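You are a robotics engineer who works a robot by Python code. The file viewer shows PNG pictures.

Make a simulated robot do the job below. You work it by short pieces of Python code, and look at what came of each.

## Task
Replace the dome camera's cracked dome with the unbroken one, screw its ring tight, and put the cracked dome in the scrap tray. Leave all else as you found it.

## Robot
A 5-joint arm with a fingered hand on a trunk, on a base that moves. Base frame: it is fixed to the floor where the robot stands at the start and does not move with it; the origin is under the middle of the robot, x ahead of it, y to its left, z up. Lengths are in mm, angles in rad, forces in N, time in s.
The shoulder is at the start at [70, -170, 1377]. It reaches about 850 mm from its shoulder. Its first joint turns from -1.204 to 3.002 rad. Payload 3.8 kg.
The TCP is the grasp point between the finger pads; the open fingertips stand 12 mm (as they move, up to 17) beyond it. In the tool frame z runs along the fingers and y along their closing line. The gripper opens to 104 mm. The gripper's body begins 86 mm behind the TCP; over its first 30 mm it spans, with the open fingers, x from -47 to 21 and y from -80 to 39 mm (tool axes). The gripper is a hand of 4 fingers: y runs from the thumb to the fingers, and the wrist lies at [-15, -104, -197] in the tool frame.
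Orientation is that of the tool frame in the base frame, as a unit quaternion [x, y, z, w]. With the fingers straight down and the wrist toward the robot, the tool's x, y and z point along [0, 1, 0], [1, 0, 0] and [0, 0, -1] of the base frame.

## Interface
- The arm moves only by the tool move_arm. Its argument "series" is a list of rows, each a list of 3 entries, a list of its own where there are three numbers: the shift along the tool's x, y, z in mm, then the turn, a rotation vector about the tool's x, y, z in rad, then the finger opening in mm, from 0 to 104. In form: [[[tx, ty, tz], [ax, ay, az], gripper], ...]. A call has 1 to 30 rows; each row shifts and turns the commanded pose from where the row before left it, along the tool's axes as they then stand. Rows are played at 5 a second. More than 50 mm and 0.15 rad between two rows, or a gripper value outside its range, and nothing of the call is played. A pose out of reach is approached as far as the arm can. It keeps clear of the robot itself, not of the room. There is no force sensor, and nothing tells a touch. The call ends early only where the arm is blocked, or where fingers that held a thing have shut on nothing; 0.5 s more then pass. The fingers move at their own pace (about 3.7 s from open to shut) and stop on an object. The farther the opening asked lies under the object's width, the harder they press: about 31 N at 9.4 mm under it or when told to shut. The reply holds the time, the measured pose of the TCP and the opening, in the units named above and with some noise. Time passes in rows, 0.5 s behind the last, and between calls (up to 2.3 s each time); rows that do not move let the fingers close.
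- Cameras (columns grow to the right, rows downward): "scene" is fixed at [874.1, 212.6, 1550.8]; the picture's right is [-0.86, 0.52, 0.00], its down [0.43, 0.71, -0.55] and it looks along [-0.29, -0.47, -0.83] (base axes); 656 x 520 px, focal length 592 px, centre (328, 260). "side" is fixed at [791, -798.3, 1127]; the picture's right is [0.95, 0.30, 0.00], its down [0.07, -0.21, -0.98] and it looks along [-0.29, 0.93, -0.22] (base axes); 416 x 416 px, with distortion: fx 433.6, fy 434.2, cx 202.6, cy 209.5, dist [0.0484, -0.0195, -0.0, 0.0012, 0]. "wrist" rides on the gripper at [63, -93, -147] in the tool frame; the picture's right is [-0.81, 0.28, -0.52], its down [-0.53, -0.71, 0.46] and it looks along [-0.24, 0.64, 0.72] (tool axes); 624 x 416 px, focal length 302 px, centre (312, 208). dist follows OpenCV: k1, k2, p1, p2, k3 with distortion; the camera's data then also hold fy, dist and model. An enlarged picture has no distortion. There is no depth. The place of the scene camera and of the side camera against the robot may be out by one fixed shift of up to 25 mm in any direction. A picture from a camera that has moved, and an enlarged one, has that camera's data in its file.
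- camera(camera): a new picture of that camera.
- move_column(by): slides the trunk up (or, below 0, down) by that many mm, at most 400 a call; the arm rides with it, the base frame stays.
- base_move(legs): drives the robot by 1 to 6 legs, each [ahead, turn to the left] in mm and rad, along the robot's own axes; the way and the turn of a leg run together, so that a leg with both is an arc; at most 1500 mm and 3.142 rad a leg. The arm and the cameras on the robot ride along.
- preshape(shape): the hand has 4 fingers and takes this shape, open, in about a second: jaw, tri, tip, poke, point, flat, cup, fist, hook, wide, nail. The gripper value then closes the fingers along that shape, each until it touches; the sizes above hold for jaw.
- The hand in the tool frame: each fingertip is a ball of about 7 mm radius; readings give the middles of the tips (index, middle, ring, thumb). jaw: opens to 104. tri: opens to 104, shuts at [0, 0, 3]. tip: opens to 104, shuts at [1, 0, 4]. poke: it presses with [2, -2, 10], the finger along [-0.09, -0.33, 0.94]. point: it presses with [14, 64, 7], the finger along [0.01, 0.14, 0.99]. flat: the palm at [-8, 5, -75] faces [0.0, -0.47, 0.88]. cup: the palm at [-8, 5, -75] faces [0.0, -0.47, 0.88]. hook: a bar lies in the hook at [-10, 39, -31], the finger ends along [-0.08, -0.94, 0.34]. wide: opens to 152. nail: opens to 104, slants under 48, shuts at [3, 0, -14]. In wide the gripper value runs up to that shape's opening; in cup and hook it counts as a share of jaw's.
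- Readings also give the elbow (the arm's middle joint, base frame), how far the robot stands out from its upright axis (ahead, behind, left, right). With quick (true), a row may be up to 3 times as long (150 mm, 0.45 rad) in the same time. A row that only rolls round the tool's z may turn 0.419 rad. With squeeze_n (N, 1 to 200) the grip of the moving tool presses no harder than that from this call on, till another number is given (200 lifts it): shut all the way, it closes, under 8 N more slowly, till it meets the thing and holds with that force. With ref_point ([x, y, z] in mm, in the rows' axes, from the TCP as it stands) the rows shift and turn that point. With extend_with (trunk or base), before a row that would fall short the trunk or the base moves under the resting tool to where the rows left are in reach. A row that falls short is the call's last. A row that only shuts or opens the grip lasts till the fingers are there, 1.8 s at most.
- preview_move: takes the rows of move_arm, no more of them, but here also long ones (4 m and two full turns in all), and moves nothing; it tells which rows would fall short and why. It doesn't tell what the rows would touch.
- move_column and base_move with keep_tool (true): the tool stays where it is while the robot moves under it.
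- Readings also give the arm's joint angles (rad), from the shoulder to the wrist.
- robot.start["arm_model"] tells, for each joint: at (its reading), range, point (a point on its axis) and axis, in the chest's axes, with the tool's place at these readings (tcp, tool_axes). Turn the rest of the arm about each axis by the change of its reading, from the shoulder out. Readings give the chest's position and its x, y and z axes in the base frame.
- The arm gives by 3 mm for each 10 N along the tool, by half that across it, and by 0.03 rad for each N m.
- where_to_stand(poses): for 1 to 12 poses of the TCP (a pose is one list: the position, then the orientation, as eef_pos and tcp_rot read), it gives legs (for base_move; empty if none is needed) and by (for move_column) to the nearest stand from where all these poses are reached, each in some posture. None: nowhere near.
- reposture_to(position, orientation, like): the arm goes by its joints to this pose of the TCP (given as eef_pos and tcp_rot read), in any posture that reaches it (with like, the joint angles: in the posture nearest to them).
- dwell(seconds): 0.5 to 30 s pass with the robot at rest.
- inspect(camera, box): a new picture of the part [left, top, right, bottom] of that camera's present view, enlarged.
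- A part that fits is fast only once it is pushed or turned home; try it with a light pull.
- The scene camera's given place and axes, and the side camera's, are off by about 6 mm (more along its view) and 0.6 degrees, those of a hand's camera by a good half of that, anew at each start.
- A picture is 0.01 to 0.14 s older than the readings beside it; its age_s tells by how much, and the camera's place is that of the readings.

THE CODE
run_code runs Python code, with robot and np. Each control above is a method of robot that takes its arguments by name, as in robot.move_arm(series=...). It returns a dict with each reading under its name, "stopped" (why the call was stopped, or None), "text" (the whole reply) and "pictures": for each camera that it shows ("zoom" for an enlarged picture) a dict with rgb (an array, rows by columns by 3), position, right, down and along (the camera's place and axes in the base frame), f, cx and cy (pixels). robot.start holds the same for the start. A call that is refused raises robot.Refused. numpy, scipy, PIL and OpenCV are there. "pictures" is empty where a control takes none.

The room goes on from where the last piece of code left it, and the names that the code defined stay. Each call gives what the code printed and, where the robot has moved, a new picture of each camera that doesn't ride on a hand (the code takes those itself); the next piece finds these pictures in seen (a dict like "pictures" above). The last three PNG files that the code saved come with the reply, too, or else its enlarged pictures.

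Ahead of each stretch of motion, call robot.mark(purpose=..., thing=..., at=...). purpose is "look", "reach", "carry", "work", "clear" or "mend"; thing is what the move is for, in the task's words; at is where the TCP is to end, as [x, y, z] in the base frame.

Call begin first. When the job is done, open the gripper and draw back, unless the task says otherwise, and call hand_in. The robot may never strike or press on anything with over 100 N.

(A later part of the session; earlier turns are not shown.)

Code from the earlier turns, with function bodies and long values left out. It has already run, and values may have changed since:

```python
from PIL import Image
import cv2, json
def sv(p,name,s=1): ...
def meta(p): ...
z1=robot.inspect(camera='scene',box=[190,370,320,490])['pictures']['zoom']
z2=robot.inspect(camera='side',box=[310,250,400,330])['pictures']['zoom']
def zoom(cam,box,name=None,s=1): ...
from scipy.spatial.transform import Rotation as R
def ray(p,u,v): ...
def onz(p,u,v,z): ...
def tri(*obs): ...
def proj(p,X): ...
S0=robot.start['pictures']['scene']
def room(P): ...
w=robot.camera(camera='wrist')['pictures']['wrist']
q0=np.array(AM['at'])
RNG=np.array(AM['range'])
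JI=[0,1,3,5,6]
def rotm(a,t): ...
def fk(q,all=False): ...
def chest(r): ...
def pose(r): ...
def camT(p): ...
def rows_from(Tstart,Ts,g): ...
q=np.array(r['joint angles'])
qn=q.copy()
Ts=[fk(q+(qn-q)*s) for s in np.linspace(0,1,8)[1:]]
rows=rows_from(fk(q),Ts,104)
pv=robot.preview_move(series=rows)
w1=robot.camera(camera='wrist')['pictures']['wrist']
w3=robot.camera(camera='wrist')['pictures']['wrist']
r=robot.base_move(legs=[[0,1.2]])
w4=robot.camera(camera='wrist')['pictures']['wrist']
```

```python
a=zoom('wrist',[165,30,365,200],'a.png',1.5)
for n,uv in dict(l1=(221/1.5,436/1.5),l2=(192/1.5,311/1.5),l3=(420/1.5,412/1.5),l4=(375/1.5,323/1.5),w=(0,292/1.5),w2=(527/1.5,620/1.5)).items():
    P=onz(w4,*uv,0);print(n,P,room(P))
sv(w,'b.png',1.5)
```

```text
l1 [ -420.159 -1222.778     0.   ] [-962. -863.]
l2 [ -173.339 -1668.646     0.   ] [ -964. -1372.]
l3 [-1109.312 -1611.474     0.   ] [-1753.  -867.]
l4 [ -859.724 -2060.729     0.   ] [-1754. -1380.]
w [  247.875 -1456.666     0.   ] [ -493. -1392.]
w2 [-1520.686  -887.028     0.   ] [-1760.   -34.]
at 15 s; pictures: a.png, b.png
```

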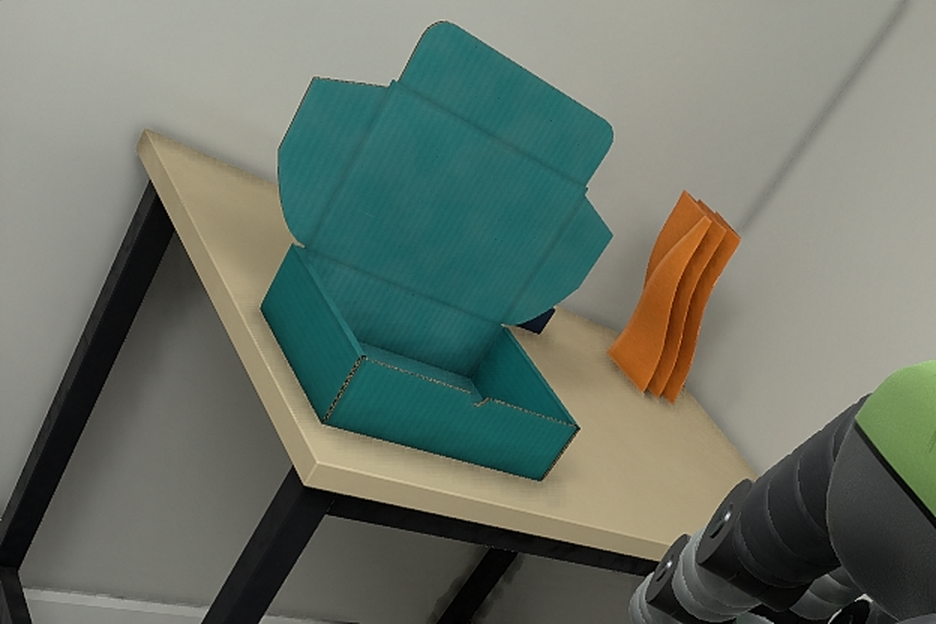

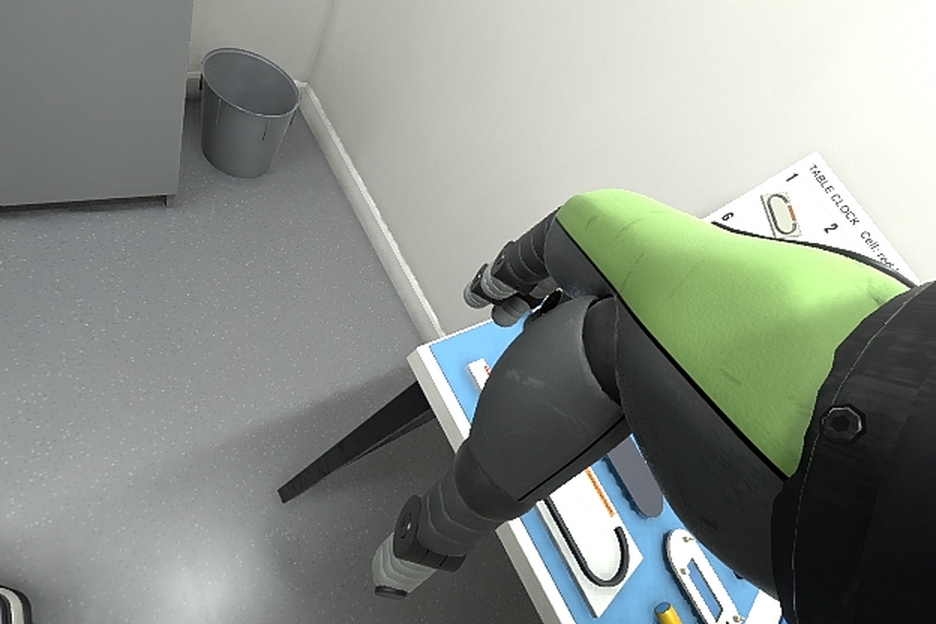

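```python
robot.mark(purpose='look',thing='dome camera, unbroken dome and scrap tray',at=list(rotm([0,0,1],1.65)@np.array(r['eef_pos'])))
r=robot.base_move(legs=[[0,1.65]]);print(r['text'])
w5=robot.camera(camera='wrist')['pictures']['wrist']; sv(w5,'b.png',1.5)
```

```text
time: 19.0
eef_pos: [459.4, -367.3, 1157.5]
tcp_rot: [0.736, 0.651, 0.124, 0.137]
grip_width: 103.4
shape: jaw
fingertips: [[6.1, 58.5, 3.3], [-11.5, 59.6, 4.0], [-28.7, 58.7, 0.0], [-0.3, -60.2, 1.8]]
joint angles: [-0.553, 2.028, 0.0, 2.3, 0.0, -0.728, 2.032]
elbow: [114.1, -490.8, 1486.2]
trunk travel left (down, up): [-827.0, 113.0]
robot x, y, heading: [-6.7, 0.6, -0.119]
stands out: [568.0, 272.0, 309.0, 554.0]
chest position: [-0.2, -0.2, 1375.6]
chest axes: [[0.9928, -0.1196, 0.0], [0.1196, 0.9928, 0.0002], [0.0, -0.0002, 1.0]]
at 19 s; pictures: scene, side, b.png
```

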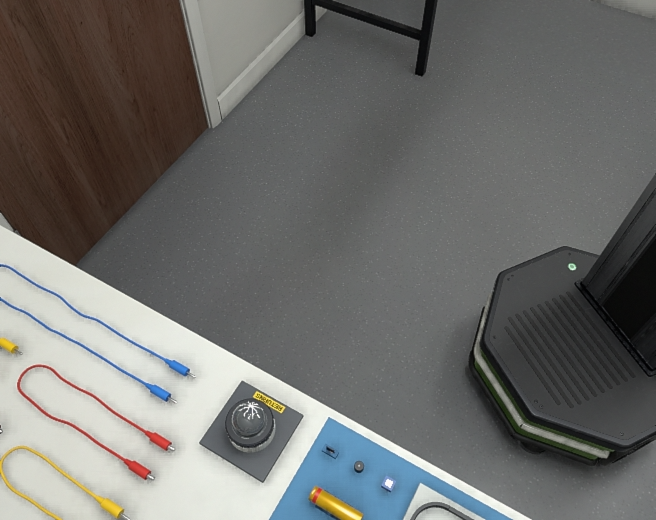

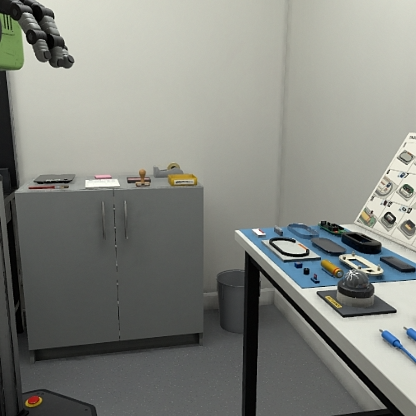

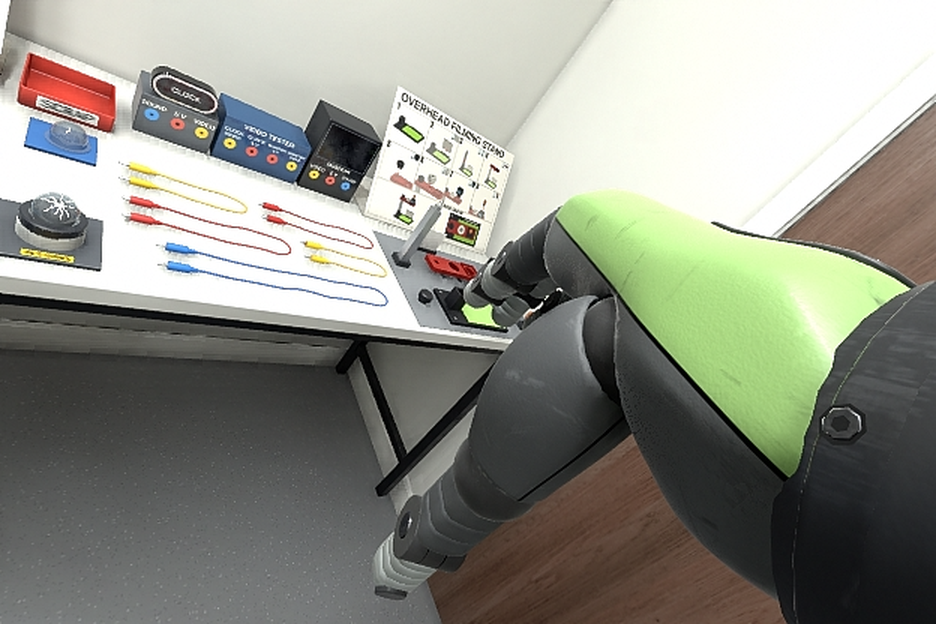

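```python
r5=r
za=zoom('wrist',[0,25,104,94],'a.png',1.5)
zb=zoom('wrist',[0,60,90,120],'b.png',1.5)
zc=zoom('wrist',[0,120,96,184],'c.png',1.5)
for p in (za,zb,zc): print(meta(p),p['rgb'].shape)
```

```text
{'position': array([ 328.5, -289.8, 1260.9]), 'right': array([-0.029, -0.815,  0.578]), 'down': array([-0.559, -0.466, -0.686]), 'along': array([ 0.829, -0.344, -0.442]), 'f': 1814.0, 'cx': 1872.0, 'cy': 1099.0, 'age_s': 0.05} (416, 624, 3)
{'position': array([ 328.5, -289.8, 1260.9]), 'right': array([-0.029, -0.815,  0.578]), 'down': array([-0.559, -0.466, -0.686]), 'along': array([ 0.829, -0.344, -0.442]), 'f': 2096.1, 'cx': 2163.2, 'cy': 1026.1, 'age_s': 0.05} (416, 624, 3)
{'position': array([ 328.5, -289.8, 1260.9]), 'right': array([-0.029, -0.815,  0.578]), 'down': array([-0.559, -0.466, -0.686]), 'along': array([ 0.829, -0.344, -0.442]), 'f': 1965.1, 'cx': 2028.0, 'cy': 572.0, 'age_s': 0.05} (416, 624, 3)
at 19 s; pictures: a.png, b.png, c.png
```

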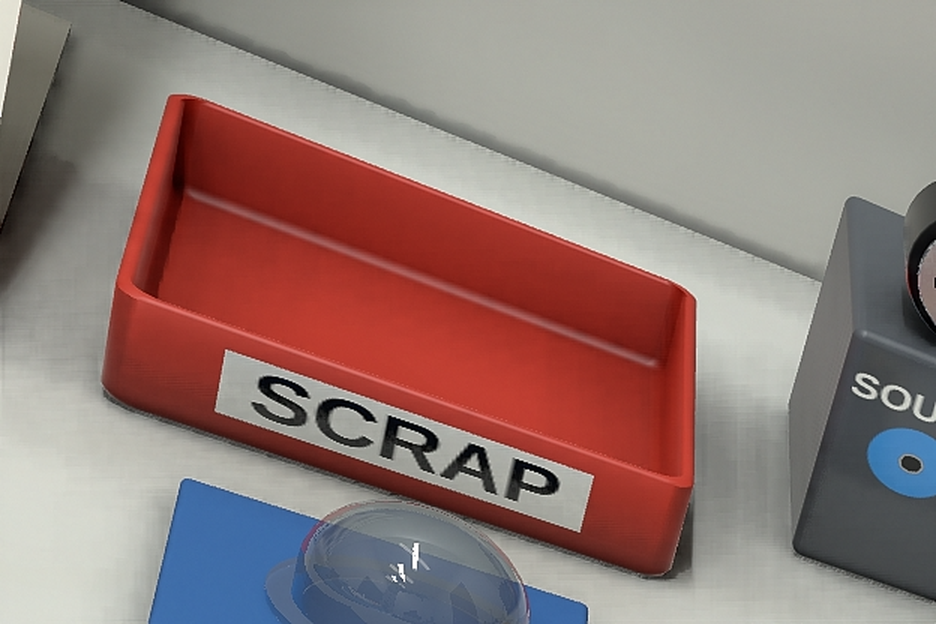

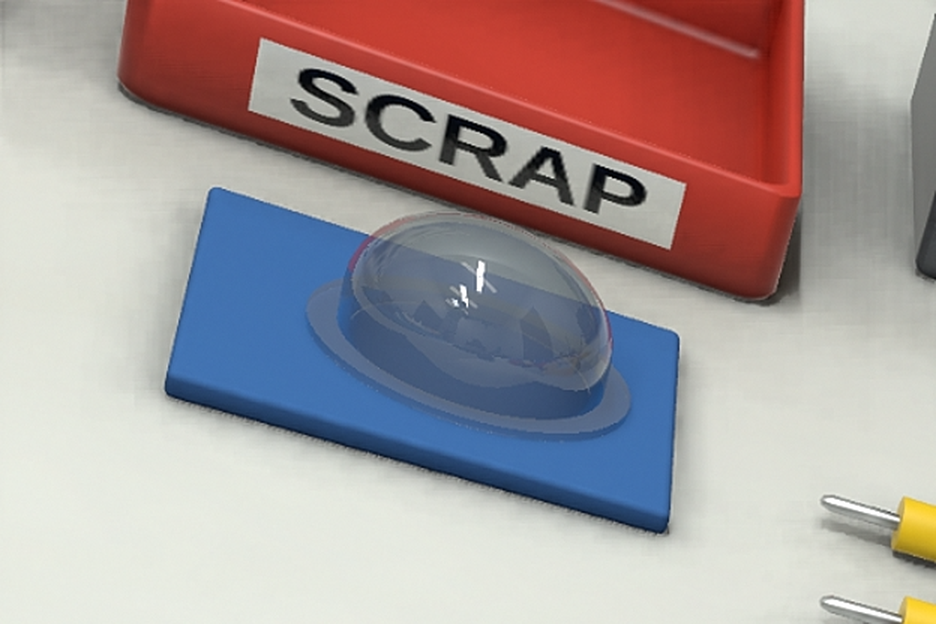

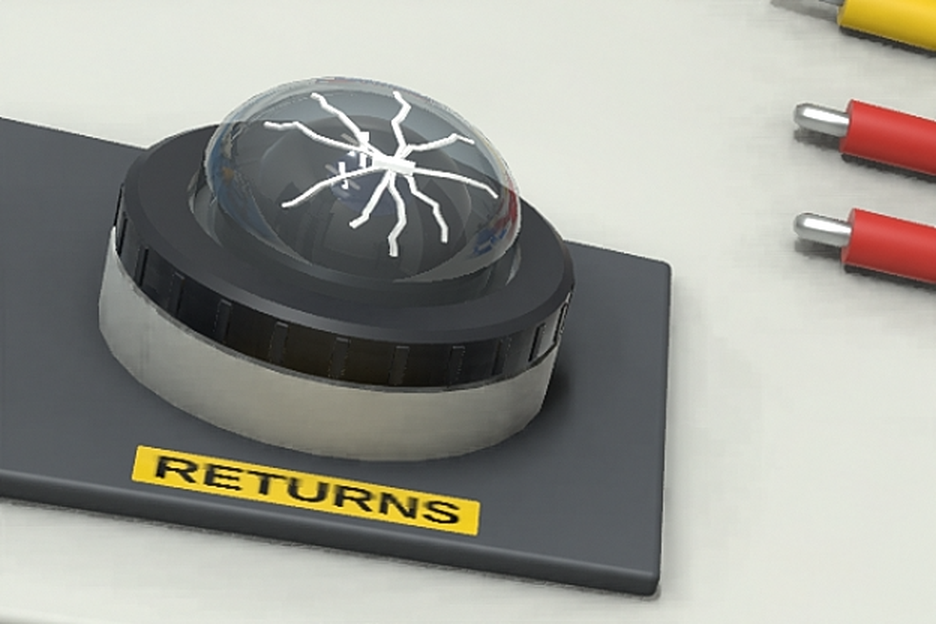

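```python
zs=zoom('side',[331,263,381,313],'a.png',2.5)
zt=zoom('scene',[215,395,291,455],'b.png',1.5)
print('c1',tri((z1,272,46),(z2,153,322),(zc,659/1.5,579/1.5)))
print('c3',tri((z1,87,317),(z2,399,297),(zc,670/1.5,262/1.5)))
print('crack',tri((z1,311,156),(z2,190,124),(zc,393/1.5,165/1.5)))
for n,uv in dict(p1=(212,187),p2=(679,333),p3=(667,518),p4=(166,379)).items():
    P=onz(zb,uv[0]/1.5,uv[1]/1.5,804);print(n,P,room(P))
for n,uv in dict(t1=(170,94),t2=(697,290),t3=(692,487),t4=(118,287)).items():
    P=onz(za,uv[0]/1.5,uv[1]/1.5,835);print(n,P,room(P))
for n,uv in dict(t3=(672,575),t4=(102,390),wall=(500,150),box=(796,552),poster=(10,225)).items():
    P=onz(za,uv[0]/1.5,uv[1]/1.5,800);print(n,P,room(P))
for uv in [(0,226),(528,519),(329,417),(270,519),(195,376),(175,402),(173,449),(154,478),(128,518)]:
    P=onz(S0,*uv,800);print(uv,P,room(P))
for uv in [(272,46),(538,197),(87,317),(362,487)]:
    P=onz(z1,*uv,805);print(uv,P,room(P))
```

```text
c1 (array([ 813.815, -100.6  ,  806.576]), [3.8, 3.6, 3.9])
c3 (array([897.156, -53.839, 806.852]), [3.5, 3.0, 3.8])
crack (array([822.723, -43.542, 859.598]), [4.1, 2.7, 3.4])
p1 [1039.576  127.083  804.   ] [ 969. -395.]
p2 [1077.327   61.524  804.   ] [ 970. -471.]
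p3 [1009.792   23.956  804.   ] [ 893. -471.]
p4 [971.811  89.307 804.   ] [ 892. -395.]
t1 [1148.432  207.249  835.   ] [1104. -378.]
t2 [1206.334  115.308  835.   ] [1109. -487.]
t3 [1103.318   58.106  835.   ] [ 991. -487.]
t4 [1050.653  151.924  835.   ] [ 991. -379.]
t3 [1118.412   64.104  800.   ] [1008. -489.]
t4 [1063.414  159.723  800.   ] [1006. -378.]
wall [1292.851  212.319  800.   ] [1232. -444.]
box [1163.832   57.481  800.   ] [1044. -517.]
poster [1111.004  212.27   800.   ] [1073. -356.]
(0, 226) [1027.429 -535.66   800.   ] [ 636. -968.]
(528, 519) [604.69 222.48 800.  ] [ 636. -100.]
(329, 417) [741.954  -3.69  800.   ] [ 646. -365.]
(270, 519) [864.981  65.302 800.   ] [ 787. -364.]
(195, 376) [ 867.125 -145.015  800.   ] [ 686. -549.]
(175, 402) [ 904.454 -125.265  800.   ] [ 729. -550.]
(173, 449) [930.709 -69.817 800.   ] [ 779. -514.]
(154, 478) [964.386 -49.163 800.   ] [ 818. -513.]
(128, 518) [1007.85   -22.252  800.   ] [ 869. -510.]
(272, 46) [ 816.24  -104.251  805.   ] [ 662. -489.]
(538, 197) [769.901 -20.941 805.   ] [ 662. -393.]
(87, 317) [899.173 -57.584 805.   ] [ 757. -488.]
(362, 487) [853.06   25.426 805.   ] [ 757. -393.]
at 19 s; pictures: a.png, b.png
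```

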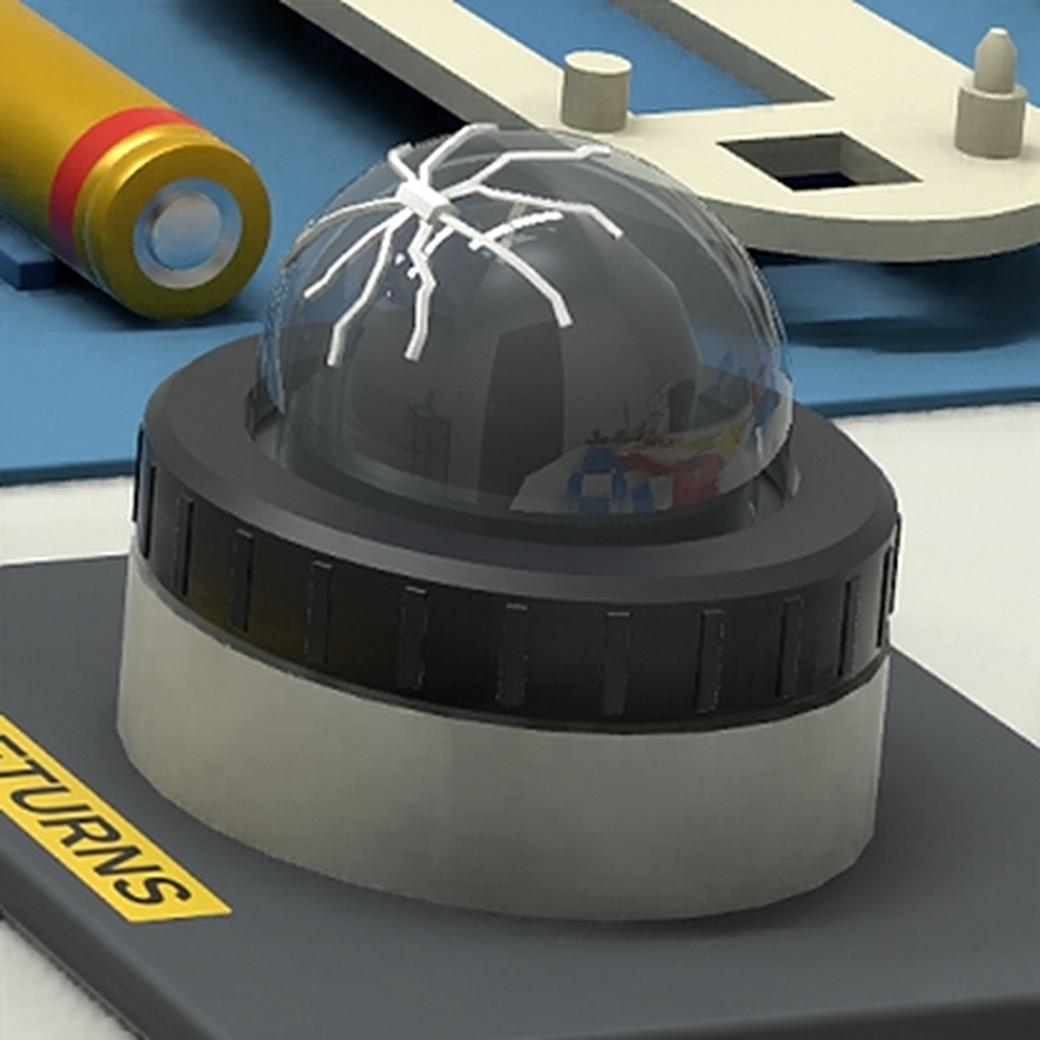

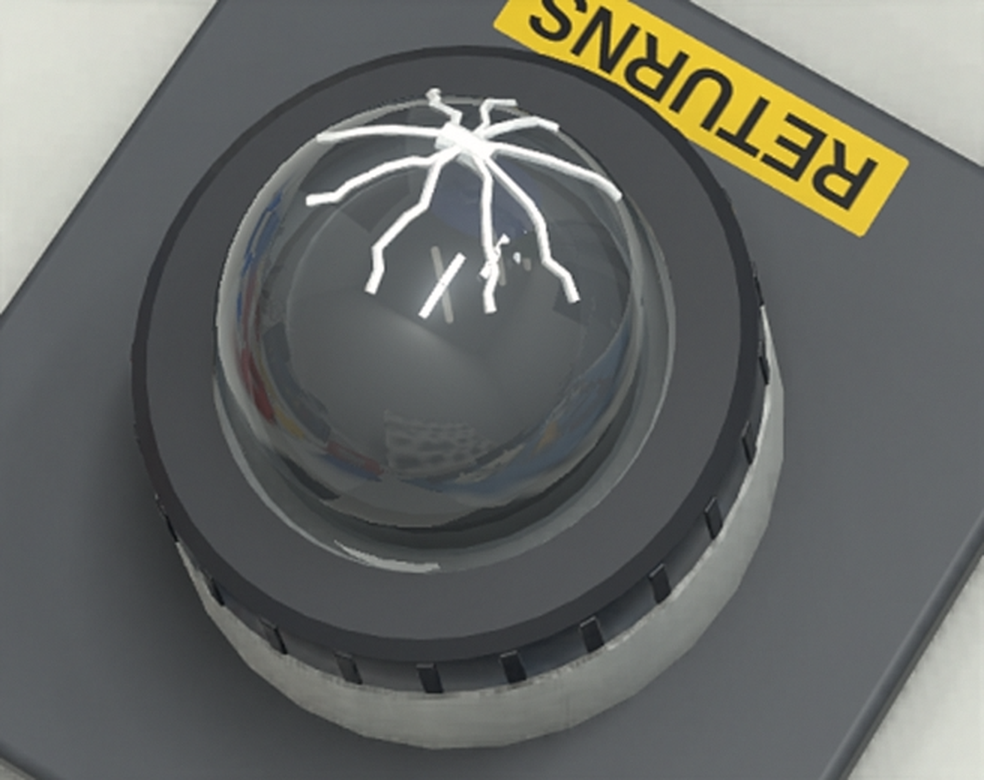

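```python
from scipy.optimize import least_squares
def circ(P):
    P=np.array(P)[:,:2];M=np.c_[2*P,np.ones(len(P))];s=np.linalg.lstsq(M,(P**2).sum(1),rcond=None)[0]
    c=s[:2];rr=np.sqrt(s[2]+c@c);return c,round(rr,2),round(np.std(np.linalg.norm(P-c,axis=1)),2)
def fitc(p,pts,z,s=1): return circ([onz(p,u/s,v/s,z) for u,v in pts])
print('scene top outer',fitc(zt,[(147,360),(470,55),(742,330),(420,638),(250,130),(660,540),(230,560),(670,140)],836,1.5))
print('scene hole',fitc(zt,[(213,380),(675,330),(430,572),(600,505),(270,505)],836,1.5))
print('scene base bottom',fitc(zt,[(783,420),(460,746),(715,635),(235,655),(600,715)],805,1.5))
for z in (830,833,836,839):
    print(z,'side top',fitc(zs,[(160,420),(230,342),(520,573),(800,555),(880,490),(820,413),(280,522)],z,2.5),
    'wrist',fitc(zc,[(135,190),(210,126),(330,313),(500,322),(560,270),(200,265)],z,1.5))
for z in (819,821,823,825):
    print(z,'side ringbottom',fitc(zs,[(133,560),(230,645),(400,708),(560,733),(750,731),(860,697),(888,660)],z,2.5))
for z in (803,805,807): print(z,'side base',fitc(zs,[(118,730),(170,800),(300,872),(550,918),(750,905),(860,858)],z,2.5),fitc(zc,[(98,330),(150,395),(290,450),(400,460),(500,442),(540,410)],z,1.5))
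def sphere(p,pts,s):
    D=np.array([ray(p,u/s,v/s)[1] for u,v in pts]);n=np.linalg.lstsq(D,np.ones(len(D)),rcond=None)[0]
    return n/np.linalg.norm(n),np.arccos(1/np.linalg.norm(n))
ob=[]
for p,pts,s in [(zs,[(259,360),(300,235),(400,152),(530,125),(660,165),(760,270),(792,400)],2.5),(zt,[(217,320),(270,170),(430,97),(600,180),(643,320),(560,478),(420,526),(280,470)],1.5),(zc,[(205,165),(250,97),(340,76),(440,103),(500,160),(521,220)],1.5)]:
    d,an=sphere(p,pts,s);ob.append((p,*proj(p,p['position']+d*500),an))
X,e=tri(*[o[:3] for o in ob]);print(X,e,[np.linalg.norm(X-o[0]['position'])*np.sin(o[3]) for o in ob])
print('new flange',fitc(zb,[(306,312),(340,280),(400,395),(540,434),(630,395),(615,360)],807,1.5))
d,an=sphere(zb,[(346,275),(380,225),(450,212),(540,237),(595,290),(613,350)],1.5);print(zb['position']+d*20.5/np.sin(an),[ (z,zb['position']+d*(z-zb['position'][2])/d[2]) for z in (812,816,820)])
```

```text
scene top outer (array([834.512, -39.419]), np.float64(28.22), np.float64(0.31))
scene hole (array([834.633, -39.188]), np.float64(21.84), np.float64(0.12))
scene base bottom (array([834.554, -39.707]), np.float64(30.14), np.float64(0.42))
830 side top (array([830.551, -27.787]), np.float64(29.04), np.float64(0.57)) wrist (array([840.805, -27.658]), np.float64(28.08), np.float64(0.45))
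833 side top (array([830.151, -35.57 ]), np.float64(28.75), np.float64(0.56)) wrist (array([837.238, -29.483]), np.float64(27.88), np.float64(0.45))
836 side top (array([829.752, -43.353]), np.float64(28.45), np.float64(0.56)) wrist (array([833.671, -31.308]), np.float64(27.69), np.float64(0.45))
839 side top (array([829.352, -51.136]), np.float64(28.16), np.float64(0.55)) wrist (array([830.104, -33.133]), np.float64(27.49), np.float64(0.44))
819 side ringbottom (array([831.203, -32.125]), np.float64(30.62), np.float64(0.28))
821 side ringbottom (array([830.942, -37.101]), np.float64(30.42), np.float64(0.28))
823 side ringbottom (array([830.681, -42.076]), np.float64(30.22), np.float64(0.28))
825 side ringbottom (array([830.42 , -47.051]), np.float64(30.02), np.float64(0.28))
803 side base (array([830.506, -33.143]), np.float64(30.3), np.float64(0.38)) (array([838.203, -28.851]), np.float64(30.41), np.float64(0.25))
805 side base (array([830.262, -37.866]), np.float64(30.11), np.float64(0.37)) (array([835.977, -29.991]), np.float64(30.28), np.float64(0.25))
807 side base (array([830.019, -42.589]), np.float64(29.92), np.float64(0.37)) (array([833.751, -31.131]), np.float64(30.14), np.float64(0.25))
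[832.212 -36.84  842.155] [3.1, 4.3, 4.4] [np.float64(21.017473481505565), np.float64(19.69185959691318), np.float64(20.3781102682002)]
new flange (array([1025.812,   70.324]), np.float64(25.96), np.float64(0.54))
[1009.855   62.548  825.28 ] [(812, array([1030.627,   73.29 ,  812.   ])), (816, array([1024.37 ,   70.054,  816.   ])), (820, array([1018.114,   66.819,  820.   ]))]
at 19 s; pictures: none, as the robot has not moved
```

```python
import matplotlib
matplotlib.use('Agg')
import matplotlib.pyplot as plt
print('mpl ok')
```

```text
Traceback (most recent call last):
  File "code15", line 1, in <module>
    import matplotlib
ModuleNotFoundError: No module named 'matplotlib'
at 19 s; pictures: none, as the robot has not moved
```

```python
SH=np.array([69.9,-169.3,0.1])
Tz,pz=fk(np.zeros(7),True)
WT=np.linalg.inv(Tz)[:3,:3]@(pz[3]-Tz[:3,3]); DT=Tz[:3,:3].T@np.array([0,0,-1.]);print(WT,DT)
L1=np.hypot(29.68,339.62);L2=np.hypot(29.68,283.5);a1=np.arctan2(29.68,339.62);a2=np.arctan2(29.68,283.5)
def wrap(a): return (a+np.pi)%(2*np.pi)-np.pi
def ik_res(T,sg):
    """T in chest frame -> residual (y part of J2 axis) and joint sets"""
    W=T[:3,:3]@WT+T[:3,3]-SH;d=T[:3,:3]@DT;rr=np.linalg.norm(W)
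    c=(rr*rr-L1*L1-L2*L2)/(2*L1*L2)
    if abs(c)>=1: return np.nan,None
    q4=np.arccos(c)+a1+a2
    wx=L1*np.sin(a1)+L2*np.sin(q4-a2);wz=L1*np.cos(a1)+L2*np.cos(q4-a2) # along u (J2 axis), along upper arm
    wh=W/rr;e=d-(d@wh)*wh;e=sg*e/np.linalg.norm(e)
    u=(wx*wh+wz*e)/rr;v=(wz*wh-wx*e)/rr
    q1=np.arctan2(u[2],u[0]);dn=np.array([np.sin(q1),0,-np.cos(q1)])
    q2=np.arctan2(-v[1],v@dn);q6=wrap(np.arctan2(d@u,d@v)-q4)
    q=np.array([q1,q2,0,q4,0,q6,0]);n=np.cross(u,v)
    xt=T[:3,0];q[6]=np.arctan2(np.cross(n,xt)@d,n@xt)
    return u[1],q
for sg in (1,-1): print(ik_res(fk(q0),sg))
def Tdown(p,psi):
    T=np.eye(4);T[:3,0]=[-np.sin(psi),np.cos(psi),0];T[:3,1]=[np.cos(psi),np.sin(psi),0];T[:3,2]=[0,0,-1];T[:3,3]=p;return T
def inrange(q,m=0.03): return all(RNG[i,0]+m<=q[i]<=RNG[i,1]-m for i in JI)
def hs(X,Y,psi,zs_=np.arange(-660,100,10.)):
    out=[]
    for sg in (1,-1):
        rs=[ik_res(Tdown([X,Y,z],psi),sg) for z in zs_]
        for i in range(len(zs_)-1):
            if rs[i][0]*rs[i+1][0]<0 and abs(rs[i][0]-rs[i+1][0])<0.5:
                z=zs_[i]+10*rs[i][0]/(rs[i][0]-rs[i+1][0]);q=ik_res(Tdown([X,Y,z],psi),sg)[1]
                if inrange(q): out.append((z,sg,q))
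    return out
Xs=[300,400,500,600];Ys=[-500,-400,-300,-200,-154,-100,0]
img=np.full((4*230,7*200,3),255,np.uint8)
for i,X in enumerate(Xs):
    for j,Y in enumerate(Ys):
        ox,oy=j*200+10,i*230+20
        cv2.rectangle(img,(ox,oy),(ox+180,oy+190),(0,0,0),1);cv2.putText(img,f'{X},{Y}',(ox,oy-4),0,0.45,(0,0,0))
        for k in (45,90,135): cv2.line(img,(ox+k,oy),(ox+k,oy+190),(220,220,220),1)
        for z in range(-600,100,100): cv2.line(img,(ox,oy+(100-z)//4),(ox+180,oy+(100-z)//4),(220,220,220),1)
        for ps in range(-180,180,4):
            for z,sg,q in hs(X,Y,np.radians(ps)):
                cv2.circle(img,(ox+(ps+180)//2,int(oy+(100-z)/4)),1,(255,0,0) if sg>0 else (0,0,255),-1)
Image.fromarray(img).save('a.png')
```

```text
[ -15.014 -104.376 -197.21 ] [0.    0.602 0.799]
(np.float64(2.2350675343999437e-05), array([-0.925,  2.021,  0.   ,  2.303,  0.   , -0.732,  2.021]))
(np.float64(-0.8284871969532358), array([-0.129, -0.426,  0.   ,  2.303,  0.   , -1.901, -1.121]))
at 19 s; pictures: a.png
```

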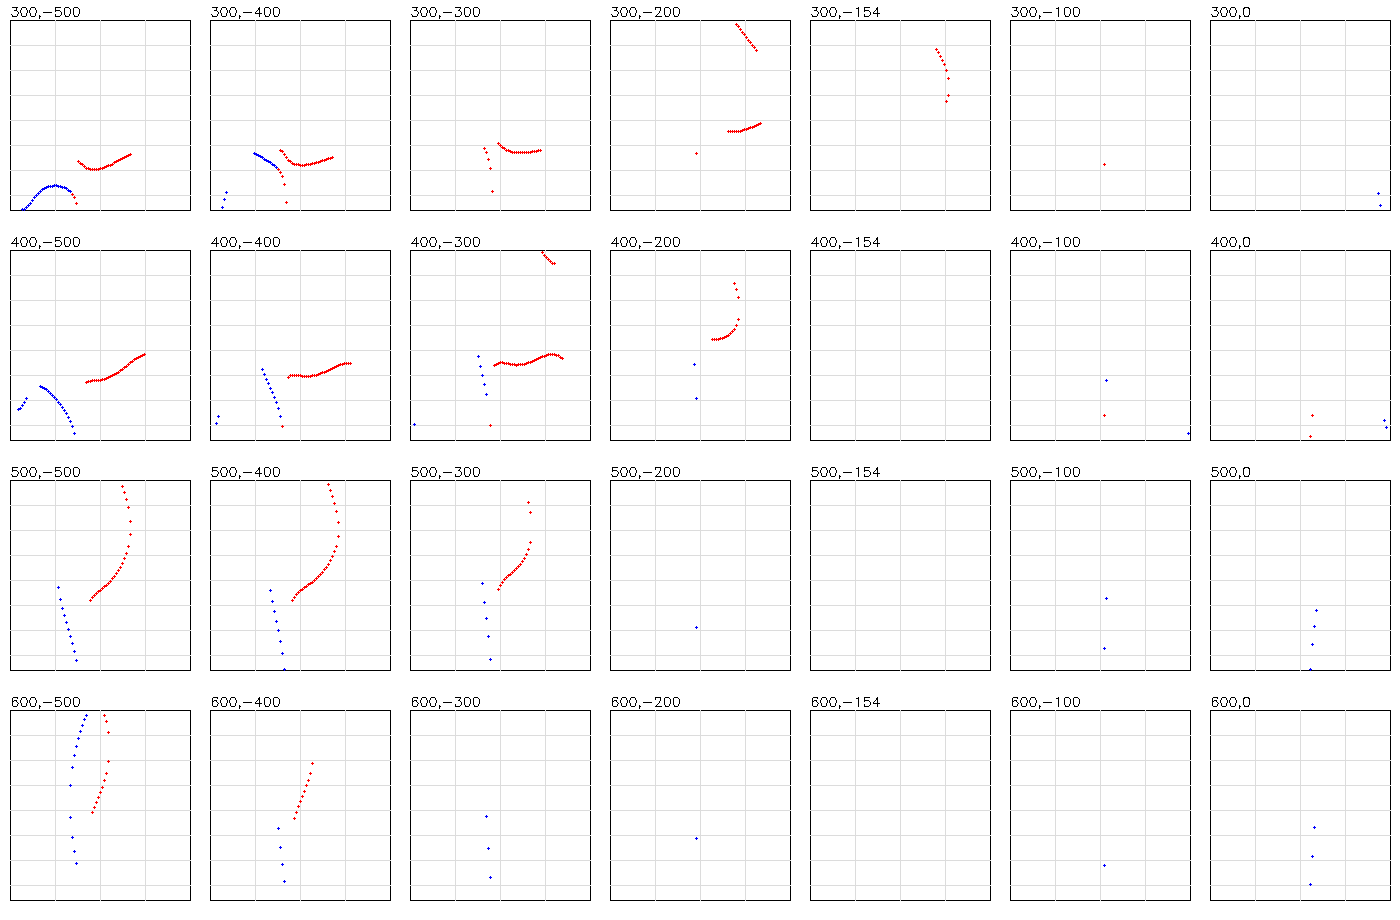

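```python
for X in (350,370,390):
  for Y in (-280,-310,-340,-380):
    s=''
    for ps in range(-30,141,10):
        o=[h for h in hs(X,Y,np.radians(ps),np.arange(-480,-250,10.)) if h[2][1]>0.9]
        s+=f'{o[0][0]:5.0f}' if o else '    .'
    print(X,Y,s)
for ps in range(-30,141,10):
    for h in hs(380,-320,np.radians(ps),np.arange(-480,-250,10.)): print(ps,round(h[0]),h[2][JI])
q=np.array(r['joint angles']);qn=q.copy();qn[0]+=0.3
rows=rows_from(fk(q),[fk(q+(qn-q)*s) for s in np.linspace(0,1,5)[1:]],104)
print(robot.preview_move(series=rows))
def P7(T): return [float(x) for x in T[:3,3]]+[float(x) for x in R.from_matrix(T[:3,:3]).as_quat()]
for rng in (60,90,110):
    print(robot.where_to_stand(poses=[P7(Tdown([833,-36,835],0.509+np.radians(p))) for p in np.linspace(0,rng,8)])['text'])
```

```text
350 -280     .    .    . -350 -363 -374 -382 -385 -385 -383 -379 -374 -369 -367 -368 -375    .    .
350 -310     . -370 -366 -378 -390 -399 -403 -404 -403 -399 -394 -390 -386 -386    .    .    .    .
350 -340     . -384 -390 -403 -413 -418 -420 -419 -415 -410 -405 -400 -398    .    .    .    .    .
350 -380     . -408 -419 -429 -435 -436 -435 -431 -425 -419 -412 -407    .    .    .    .    .    .
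370 -280     .    . -348 -345 -353 -362 -368 -370 -370 -366 -360 -354 -348 -344 -344 -351    .    .
370 -310     .    . -364 -368 -378 -385 -389 -390 -387 -383 -377 -371 -366 -365 -368    .    .    .
370 -340     . -385 -383 -391 -399 -404 -406 -404 -400 -394 -388 -382 -379 -378    .    .    .    .
370 -380     . -402 -407 -415 -420 -422 -420 -416 -410 -403 -396 -390 -386    .    .    .    .    .
390 -280     .    . -352 -341 -343 -349 -353 -354 -352 -347 -339 -330 -322 -315 -314 -321    .    .
390 -310     .    . -363 -361 -366 -371 -374 -374 -370 -364 -357 -349 -343 -340 -342 -353    .    .
390 -340     . -389 -377 -380 -386 -390 -390 -388 -383 -376 -369 -362 -356 -355 -360    .    .    .
390 -380     . -399 -397 -402 -406 -407 -405 -400 -393 -385 -377 -370 -365 -365    .    .    .    .
-10 -368 [-0.987  2.049  2.33  -0.877  2.191]
0 -372 [-0.925  1.914  2.286 -0.715  1.914]
10 -379 [-0.902  1.847  2.224 -0.544  1.709]
20 -385 [-0.899  1.829  2.157 -0.372  1.552]
30 -388 [-0.904  1.844  2.092 -0.203  1.426]
40 -387 [-0.913  1.881  2.029 -0.04   1.317]
50 -384 [-0.923  1.93   1.97   0.116  1.218]
60 -378 [-0.936  1.989  1.914  0.264  1.122]
70 -372 [-0.95   2.054  1.862  0.402  1.026]
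80 -365 [-0.97   2.124  1.811  0.53   0.927]
90 -360 [-0.996  2.196  1.763  0.644  0.823]
100 -358 [-1.032  2.271  1.715  0.743  0.711]
110 -362 [-1.081  2.349  1.666  0.822  0.59 ]
{'stopped': None, 'text': 'every row is in reach\nfingertips at the last pose, as now bent (base frame): [[552.0, -372.0, 1328.0], [552.0, -389.0, 1328.0], [547.0, -406.0, 1331.0], [460.0, -367.0, 1256.0]]', 'every row is in reach': '', 'fingertips at the last pose, as now bent (base frame)': [[552.0, -372.0, 1328.0], [552.0, -389.0, 1328.0], [547.0, -406.0, 1331.0], [460.0, -367.0, 1256.0]], 'pictures': {}}
legs: None
by: None
legs: None
by: None
legs: None
by: None
at 19 s; pictures: scene, side
```

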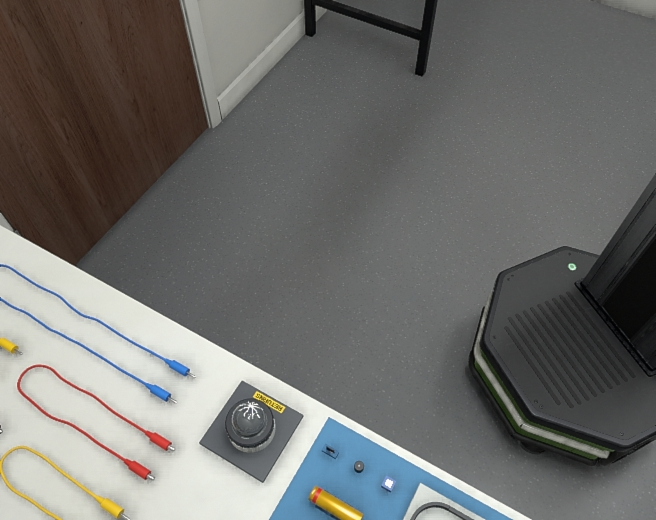

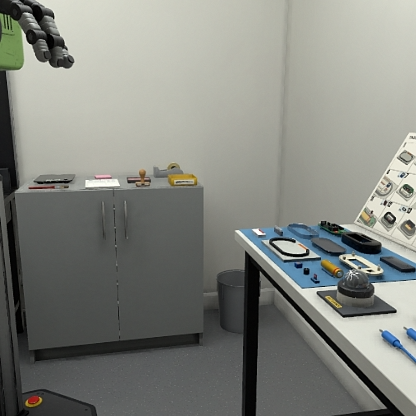

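```python
q=np.array(r['joint angles'])
back=[fk(q+(q0-q)*s) for s in np.linspace(0,1,5)[1:]]
def pv(Ts,T=None):
    try: return robot.preview_move(series=rows_from(fk(q) if T is None else T,Ts,104))['text'].split('fingertips')[0]
    except robot.Refused as e: return 'REF '+str(e)
print(pv(back))
p=fk(q0)[:3,3]
print('yaw+',pv(back+[Tdown(p,np.radians(a)) for a in range(8,160,8)]))
print('yaw-',pv(back+[Tdown(p,np.radians(-a)) for a in range(4,60,4)]))
print('up',pv(back+[Tdown(p+[0,0,a],0) for a in range(10,200,10)]))
print('down',pv(back+[Tdown(p-[0,0,a],0) for a in range(10,200,10)]))
print('ahead',pv(back+[Tdown(p+[a,0,0],0) for a in range(20,400,20)]))
print('right',pv(back+[Tdown(p+[0,-a,0],0) for a in range(20,400,20)]))
print('diag',pv(back+[Tdown(p+[a*.7,-a*.7,0],0) for a in range(20,400,20)]))
```

```text
every row is in reach

yaw+ would fall short: row 5, 6, 7, 8, 10, 14, 15, 16, 17, 18, 19, 20, 22 (row 5: the arm can't take that pose from this posture; short by 2.0 mm and 0.07 rad; no clear posture reaches the last pose from here; with extend_with the robot looks for a place from which the rows are in reach)

yaw- would fall short: row 8, 17, 18 (row 8: the arm can't take that pose from this posture; short by 2.0 mm and 0.07 rad; no clear posture reaches the last pose from here; with extend_with the robot looks for a place from which the rows are in reach)

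up would fall short: row 5, 6, 7, 8, 9, 10, 11, 12, 13, 14, 15, 16, 17, 18, 19, 20, 21, 22, 23 (row 5: the arm can't take that pose from this posture; short by 9.0 mm and 0.0 rad; no clear posture reaches the last pose from here; with extend_with the robot looks for a place from which the rows are in reach)

down would fall short: row 5, 6, 7, 8, 9, 10, 11, 12, 13, 14, 15, 16, 17, 18, 19, 20, 21, 22, 23 (row 5: the arm can't take that pose from this posture; short by 9.0 mm and 0.0 rad; no clear posture reaches the last pose from here; it does with the tool turned by [-0.209, -0.157, 0.0] rad about the base axes; with extend_with the robot looks for a place from which the rows are in reach)

ahead would fall short: row 5, 6, 7, 8, 9, 10, 11, 13, 15, 17, 18, 19, 20, 21, 22, 23 (row 5: the arm can't take that pose from this posture; short by 10.0 mm and 0.0 rad; no clear posture reaches the last pose from here; with extend_with the robot looks for a place from which the rows are in reach)

right would fall short: row 5, 6, 7, 8, 9, 10, 11, 12, 13, 14, 15, 16, 17, 18, 19, 20, 21, 22, 23 (row 5: the arm can't take that pose from this posture; short by 19.0 mm and 0.0 rad; the last pose is in reach with the trunk moved by -400.0 mm; with extend_with the robot looks for a place from which the rows are in reach)

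diag would fall short: row 6, 11, 12, 13, 14, 15, 16, 17, 18, 19, 20, 21, 22, 23 (row 6: the arm can't take that pose from this posture; short by 20.0 mm and 0.0 rad; no clear posture reaches the last pose from here; with extend_with the robot looks for a place from which the rows are in reach)
at 19 s; pictures: scene, side
```

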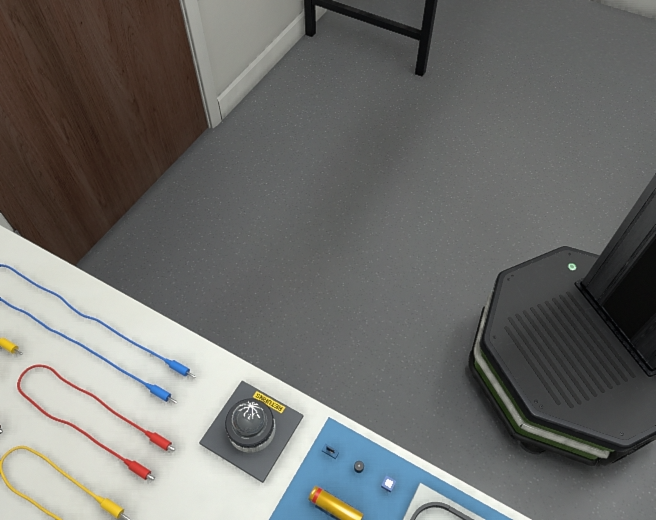

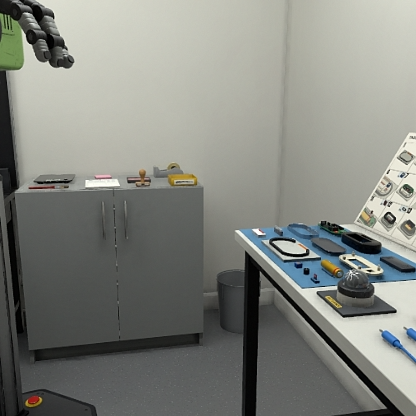

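```python
def Tlean(p,psi,ax,ay,ref=np.zeros(3)):
    T=Tdown(p,psi);T[:3,:3]=T[:3,:3]@R.from_rotvec([ax,ay,0]).as_matrix();T[:3,3]=np.array(p)-T[:3,:3]@ref;return T
def lean(p,psi,wx=1.,wy=1.,ref=np.zeros(3),a0=(0,0),sg=1):
    a=np.array(a0,float);Wi=np.array([1/wx**2,1/wy**2])
    for it in range(12):
        f=ik_res(Tlean(p,psi,*a,ref),sg)[0]
        g=np.array([ik_res(Tlean(p,psi,*(a+d),ref),sg)[0]-f for d in np.eye(2)*1e-5])/1e-5
        if not np.all(np.isfinite(g)): return None
        an=np.array(a0)+Wi*g*(g@(a-a0)-f)/(g@(Wi*g))
        if np.abs(an-a).max()<1e-6: a=an;break
        a=an
    T=Tlean(p,psi,*a,ref);return a,T,ik_res(T,sg)[1],g
for p in ([380,-310,-372],[370,-330,-390],[350,-340,-410],[330,-320,-412]):
    print(p)
    for ps in range(-20,131,10):
        a,T,qq,g=lean(p,np.radians(ps));print(ps,np.degrees(a).round(1),qq[JI],g,inrange(qq))
```

```text
[380, -310, -372]
-20 [-1.1  0.8] [-1.106  2.272  2.368 -1.062  2.576] [-1.22   0.917] True
-10 [ 1.6 -0.4] [-1.034  2.167  2.332 -0.889  2.309] [-0.84   0.197] True
0 [2.2 0.6] [-0.96   2.023  2.289 -0.709  2.029] [-0.462 -0.121] True
10 [0.1 0.1] [-0.9    1.882  2.258 -0.576  1.745] [-0.181 -0.215] True
20 [-1. -4.] [-0.877  1.834  2.248 -0.512  1.519] [-0.056 -0.223] True
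30 [-3.6 -6.5] [-0.846  1.746  2.215 -0.378  1.279] [-0.101 -0.184] True
40 [-2.8  9.9] [-0.888  1.879  1.946  0.195  1.431] [-0.051  0.18 ] True
50 [-2.4  4.6] [-0.901  1.929  1.947  0.221  1.276] [-0.087  0.17 ] True
60 [-0.6  0.8] [-0.921  1.998  1.937  0.261  1.145] [-0.13   0.161] True
70 [ 1.5 -1.3] [-0.948  2.079  1.916  0.32   1.033] [-0.177  0.15 ] True
80 [ 3.4 -2. ] [-0.978  2.16   1.883  0.396  0.929] [-0.226  0.136] True
90 [ 4.4 -1.8] [-1.011  2.239  1.841  0.486  0.825] [-0.275  0.114] True
100 [ 4.5 -1.1] [-1.047  2.314  1.79   0.588  0.718] [-0.32   0.081] True
110 [ 3.5 -0.4] [-1.087  2.384  1.73   0.701  0.605] [-0.359  0.037] True
120 [1.2 0.1] [-1.133  2.449  1.659  0.826  0.484] [-0.387 -0.019] False
130 [-2.2 -0.5] [-1.185  2.508  1.577  0.962  0.348] [-0.401 -0.086] False
[370, -330, -390]
-20 [ 1.  -0.6] [-1.126  2.191  2.312 -1.     2.488] [-1.134  0.661] False
-10 [ 3.3 -0.2] [-1.043  2.058  2.271 -0.813  2.204] [-0.69   0.042] True
0 [2.2 1.5] [-0.956  1.875  2.229 -0.636  1.891] [-0.282 -0.192] True
10 [-0.3 -1.2] [-0.907  1.763  2.215 -0.554  1.611] [-0.064 -0.235] True
20 [ 0.9 -6. ] [-0.914  1.799  2.208 -0.509  1.457] [ 0.032 -0.224] True
30 [-1.6 14.8] [-0.915  1.796  1.891  0.202  1.533] [-0.022  0.198] True
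40 [-2.6  8.9] [-0.922  1.828  1.896  0.222  1.36 ] [-0.056  0.19 ] True
50 [-2.1  3.9] [-0.937  1.879  1.896  0.249  1.207] [-0.098  0.179] True
60 [-0.4  0.4] [-0.961  1.95   1.885  0.291  1.08 ] [-0.145  0.166] True
70 [ 1.7 -1.3] [-0.992  2.032  1.862  0.351  0.972] [-0.197  0.152] True
80 [ 3.3 -1.8] [-1.026  2.115  1.828  0.429  0.87 ] [-0.25   0.134] True
90 [ 4.1 -1.5] [-1.062  2.194  1.783  0.52   0.768] [-0.302  0.108] True
100 [ 3.9 -0.8] [-1.102  2.269  1.73   0.623  0.661] [-0.348  0.071] True
110 [ 2.5 -0.1] [-1.145  2.34   1.668  0.738  0.548] [-0.387  0.022] False
120 [0. 0.] [-1.193  2.405  1.595  0.863  0.425] [-0.414 -0.039] False
130 [-3.5 -0.9] [-1.248  2.464  1.511  0.998  0.287] [-0.425 -0.111] False
[350, -340, -410]
-20 [ 3.9 -2.1] [-1.178  2.163  2.283 -0.974  2.456] [-1.101  0.602] False
-10 [6.3 0.3] [-1.078  1.99   2.233 -0.754  2.145] [-0.571 -0.032] True
0 [-0.9  3.2] [-0.908  1.588  2.201 -0.586  1.621] [ 0.073 -0.259] True
10 [ 0.3 -1.5] [-0.928  1.657  2.191 -0.536  1.501] [ 0.052 -0.235] True
20 [ 0.3 -6. ] [-0.923  1.654  2.184 -0.484  1.312] [ 0.011 -0.211] True
Traceback (most recent call last):
  File "code19", line 16, in <module>
    a,T,qq,g=lean(p,np.radians(ps));print(ps,np.degrees(a).round(1),qq[JI],g,inrange(qq))
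    ^^^^^^^^
TypeError: cannot unpack non-iterable NoneType object
at 19 s; pictures: none, as the robot has not moved
```

```python
def ikv(P,Rm,sg):
    W=Rm@WT+P-SH;d=Rm@DT;rr=np.linalg.norm(W,axis=-1)
    c=(rr*rr-L1*L1-L2*L2)/(2*L1*L2);c=np.where(np.abs(c)<1,c,np.nan)
    q4=np.arccos(c)+a1+a2
    wx=L1*np.sin(a1)+L2*np.sin(q4-a2);wz=L1*np.cos(a1)+L2*np.cos(q4-a2)
    wh=W/rr[...,None];e=d-(d*wh).sum(-1)[...,None]*wh;e=sg*e/np.linalg.norm(e,axis=-1)[...,None]
    u=(wx[...,None]*wh+wz[...,None]*e)/rr[...,None];v=(wz[...,None]*wh-wx[...,None]*e)/rr[...,None]
    q1=np.arctan2(u[...,2],u[...,0]);q2=np.arctan2(-v[...,1],v[...,0]*np.sin(q1)-v[...,2]*np.cos(q1))
    q6=wrap(np.arctan2((d*u).sum(-1),(d*v).sum(-1))-q4);n=np.cross(u,v);xt=Rm[...,:,0]
    q7=np.arctan2((np.cross(n,xt)*d).sum(-1),(n*xt).sum(-1))
    return u[...,1],np.stack([q1,q2,q4,q6,q7],-1)
PS=np.radians(np.arange(-180,180,6));RD=np.array([Tdown([0,0,0],p)[:3,:3] for p in PS])
G=np.array([[x,y,z] for x in range(100,701,20) for y in range(-760,101,20) for z in range(-600,-150,10)],float)
G=G[np.linalg.norm(G-SH,axis=1)<800];print(len(G))
import time
t0=time.time();res=[]
from scipy.ndimage import maximum_filter1d
for sg in (1,-1):
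  for (al,be) in [(0,0),(0,15),(0,-15)]:
    R0=R.from_rotvec(np.radians([al,be,0])).as_matrix()
    f,Q=ikv(G[:,None,:],(RD@R0)[None],sg)
    gx=(ikv(G[:,None,:],(RD@R0@rotm([1,0,0],1e-4))[None],sg)[0]-f)/1e-4
    gy=(ikv(G[:,None,:],(RD@R0@rotm([0,1,0],1e-4))[None],sg)[0]-f)/1e-4
    c=np.degrees(np.abs(f)/np.sqrt((gx/2)**2+gy**2))
    ok=((Q>RNG[JI,0]+.04)&(Q<RNG[JI,1]-.04)).all(-1);c=np.where(ok&np.isfinite(c),c,99)
    for n in (11,16,21):
        m=maximum_filter1d(c,n,axis=1,mode='wrap');mm=m.min(1)
        for i in np.argsort(mm)[:3]:
            j=m[i].argmin();print(sg,al,be,'stroke',(n-1)*6,G[i],'mid',round(np.degrees(PS[j])),round(mm[i],1),Q[i,j])
print(time.time()-t0)
```

```text
54886
1 0 0 stroke 60 [ 280. -420. -500.] mid -18 2.8 [-0.859  1.096  1.971 -0.593  1.341]
1 0 0 stroke 60 [ 260. -280. -440.] mid 18 2.8 [-1.007  1.269  2.331 -0.568  1.01 ]
1 0 0 stroke 60 [ 300. -380. -470.] mid -12 2.8 [-0.886  1.218  2.108 -0.681  1.383]
1 0 0 stroke 90 [ 300. -360. -460.] mid 6 5.7 [-0.944  1.339  2.104 -0.463  1.255]
1 0 0 stroke 90 [ 280. -280. -430.] mid 18 6.0 [-0.984  1.371  2.334 -0.59   1.113]
1 0 0 stroke 90 [ 300. -340. -450.] mid 12 6.2 [-0.96   1.389  2.15  -0.447  1.22 ]
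1 0 0 stroke 120 [ 360. -280. -380.] mid 48 13.0 [-0.92   1.923  2.137 -0.074  1.242]
1 0 0 stroke 120 [ 400. -320. -370.] mid 42 13.3 [-0.883  1.953  1.996  0.024  1.367]
1 0 0 stroke 120 [ 340. -260. -380.] mid 60 13.4 [-0.949  1.974  2.159  0.008  1.104]
1 0 15 stroke 60 [ 280. -260. -420.] mid 0 3.1 [-0.97   1.29   2.348 -0.558  1.444]
1 0 15 stroke 60 [ 320. -400. -470.] mid -36 3.5 [-0.822  1.142  2.03  -0.652  1.785]
1 0 15 stroke 60 [ 340. -360. -440.] mid -24 4.0 [-0.867  1.333  2.12  -0.616  1.819]
1 0 15 stroke 90 [ 300. -280. -420.] mid 0 7.3 [-0.95   1.381  2.279 -0.489  1.537]
1 0 15 stroke 90 [ 320. -300. -420.] mid 0 8.0 [-0.933  1.458  2.205 -0.417  1.616]
1 0 15 stroke 90 [ 320. -280. -410.] mid 0 8.6 [-0.928  1.474  2.274 -0.501  1.632]
1 0 15 stroke 120 [ 320. -280. -410.] mid 12 14.3 [-0.952  1.581  2.202 -0.297  1.567]
1 0 15 stroke 120 [ 200. -560. -550.] mid -30 15.1 [-0.841  1.016  1.275  0.203  1.58 ]
1 0 15 stroke 120 [ 220. -560. -530.] mid -30 15.2 [-0.856  1.074  1.352  0.147  1.64 ]
1 0 -15 stroke 60 [ 300. -420. -490.] mid 6 2.0 [-0.823  1.111  1.992 -0.579  0.863]
1 0 -15 stroke 60 [ 300. -400. -480.] mid 6 2.1 [-0.821  1.096  2.069 -0.657  0.848]
1 0 -15 stroke 60 [ 300. -460. -500.] mid 0 2.2 [-0.809  1.129  1.884 -0.541  0.958]
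1 0 -15 stroke 90 [ 300. -360. -460.] mid 30 5.6 [-0.929  1.283  2.117 -0.409  0.713]
1 0 -15 stroke 90 [ 280. -380. -480.] mid 24 6.5 [-0.92   1.154  2.063 -0.402  0.667]
1 0 -15 stroke 90 [ 320. -360. -450.] mid 30 6.9 [-0.914  1.367  2.117 -0.428  0.797]
1 0 -15 stroke 120 [ 400. -320. -370.] mid 66 11.6 [-0.871  1.91   2.014  0.075  0.846]
1 0 -15 stroke 120 [ 400. -300. -360.] mid 66 12.3 [-0.853  1.942  2.08   0.012  0.883]
1 0 -15 stroke 120 [ 420. -320. -350.] mid 66 13.1 [-0.832  1.973  1.994  0.111  0.918]
-1 0 0 stroke 60 [ 340. -560. -590.] mid -120 1.4 [ 0.139  0.602  0.971 -1.401  1.934]
-1 0 0 stroke 60 [ 300. -520. -590.] mid -90 1.7 [-0.269  0.667  1.428 -1.228  1.754]
-1 0 0 stroke 60 [ 300. -460. -530.] mid -90 1.7 [-0.353  0.681  1.792 -1.525  1.806]
-1 0 0 stroke 90 [ 340. -540. -590.] mid -108 3.0 [ 0.001  0.615  1.154 -1.365  1.857]
-1 0 0 stroke 90 [ 320. -560. -600.] mid -108 3.8 [-0.005  0.621  1.104 -1.288  1.829]
-1 0 0 stroke 90 [ 380. -520. -540.] mid -120 4.0 [ 0.154  0.594  1.185 -1.643  1.95 ]
-1 0 0 stroke 120 [ 400. -500. -510.] mid -120 6.6 [ 0.18   0.592  1.275 -1.765  1.952]
-1 0 0 stroke 120 [ 360. -520. -560.] mid -114 7.1 [ 0.057  0.601  1.234 -1.551  1.914]
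-1 0 0 stroke 120 [ 380. -500. -550.] mid -114 7.2 [ 0.078  0.59   1.255 -1.614  1.939]
-1 0 15 stroke 60 [ 300. -600. -600.] mid -132 0.7 [-0.011  0.647  1.014 -1.259  2.317]
-1 0 15 stroke 60 [ 320. -580. -580.] mid -144 0.8 [ 0.098  0.616  1.01  -1.469  2.43 ]
-1 0 15 stroke 60 [ 300. -480. -510.] mid -108 1.0 [-0.417  0.742  1.846 -1.529  2.266]
-1 0 15 stroke 90 [ 300. -580. -600.] mid -126 1.7 [-0.112  0.655  1.141 -1.257  2.314]
-1 0 15 stroke 90 [ 320. -560. -580.] mid -132 2.3 [-0.055  0.636  1.201 -1.429  2.368]
-1 0 15 stroke 90 [ 340. -560. -560.] mid -132 2.7 [-0.008  0.642  1.226 -1.488  2.336]
-1 0 15 stroke 120 [ 380. -520. -520.] mid -132 8.1 [ 0.033  0.634  1.36  -1.686  2.352]
-1 0 15 stroke 120 [ 360. -520. -540.] mid -132 8.4 [-0.021  0.629  1.355 -1.635  2.383]
-1 0 15 stroke 120 [ 380. -520. -510.] mid -132 9.3 [ 0.036  0.639  1.397 -1.716  2.338]
-1 0 -15 stroke 60 [ 300. -580. -590.] mid -102 0.5 [ 0.109  0.641  0.945 -1.368  1.518]
-1 0 -15 stroke 60 [ 300. -540. -570.] mid -72 1.0 [-0.225  0.703  1.419 -1.269  1.325]
-1 0 -15 stroke 60 [ 320. -580. -570.] mid -102 1.1 [ 0.149  0.65   0.971 -1.427  1.494]
-1 0 -15 stroke 90 [ 320. -560. -570.] mid -90 2.1 [ 0.003  0.659  1.174 -1.397  1.425]
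-1 0 -15 stroke 90 [ 300. -560. -590.] mid -90 2.2 [-0.044  0.653  1.147 -1.337  1.46 ]
-1 0 -15 stroke 90 [ 360. -540. -520.] mid -102 2.3 [ 0.164  0.645  1.187 -1.67   1.506]
-1 0 -15 stroke 120 [ 360. -520. -530.] mid -96 4.9 [ 0.084  0.638  1.27  -1.646  1.497]
-1 0 -15 stroke 120 [ 360. -520. -520.] mid -102 5.7 [ 0.133  0.63   1.251 -1.719  1.54 ]
-1 0 -15 stroke 120 [ 380. -520. -490.] mid -102 5.7 [ 0.19   0.644  1.277 -1.792  1.505]
19.125099658966064
at 19 s; pictures: none, as the robot has not moved
```

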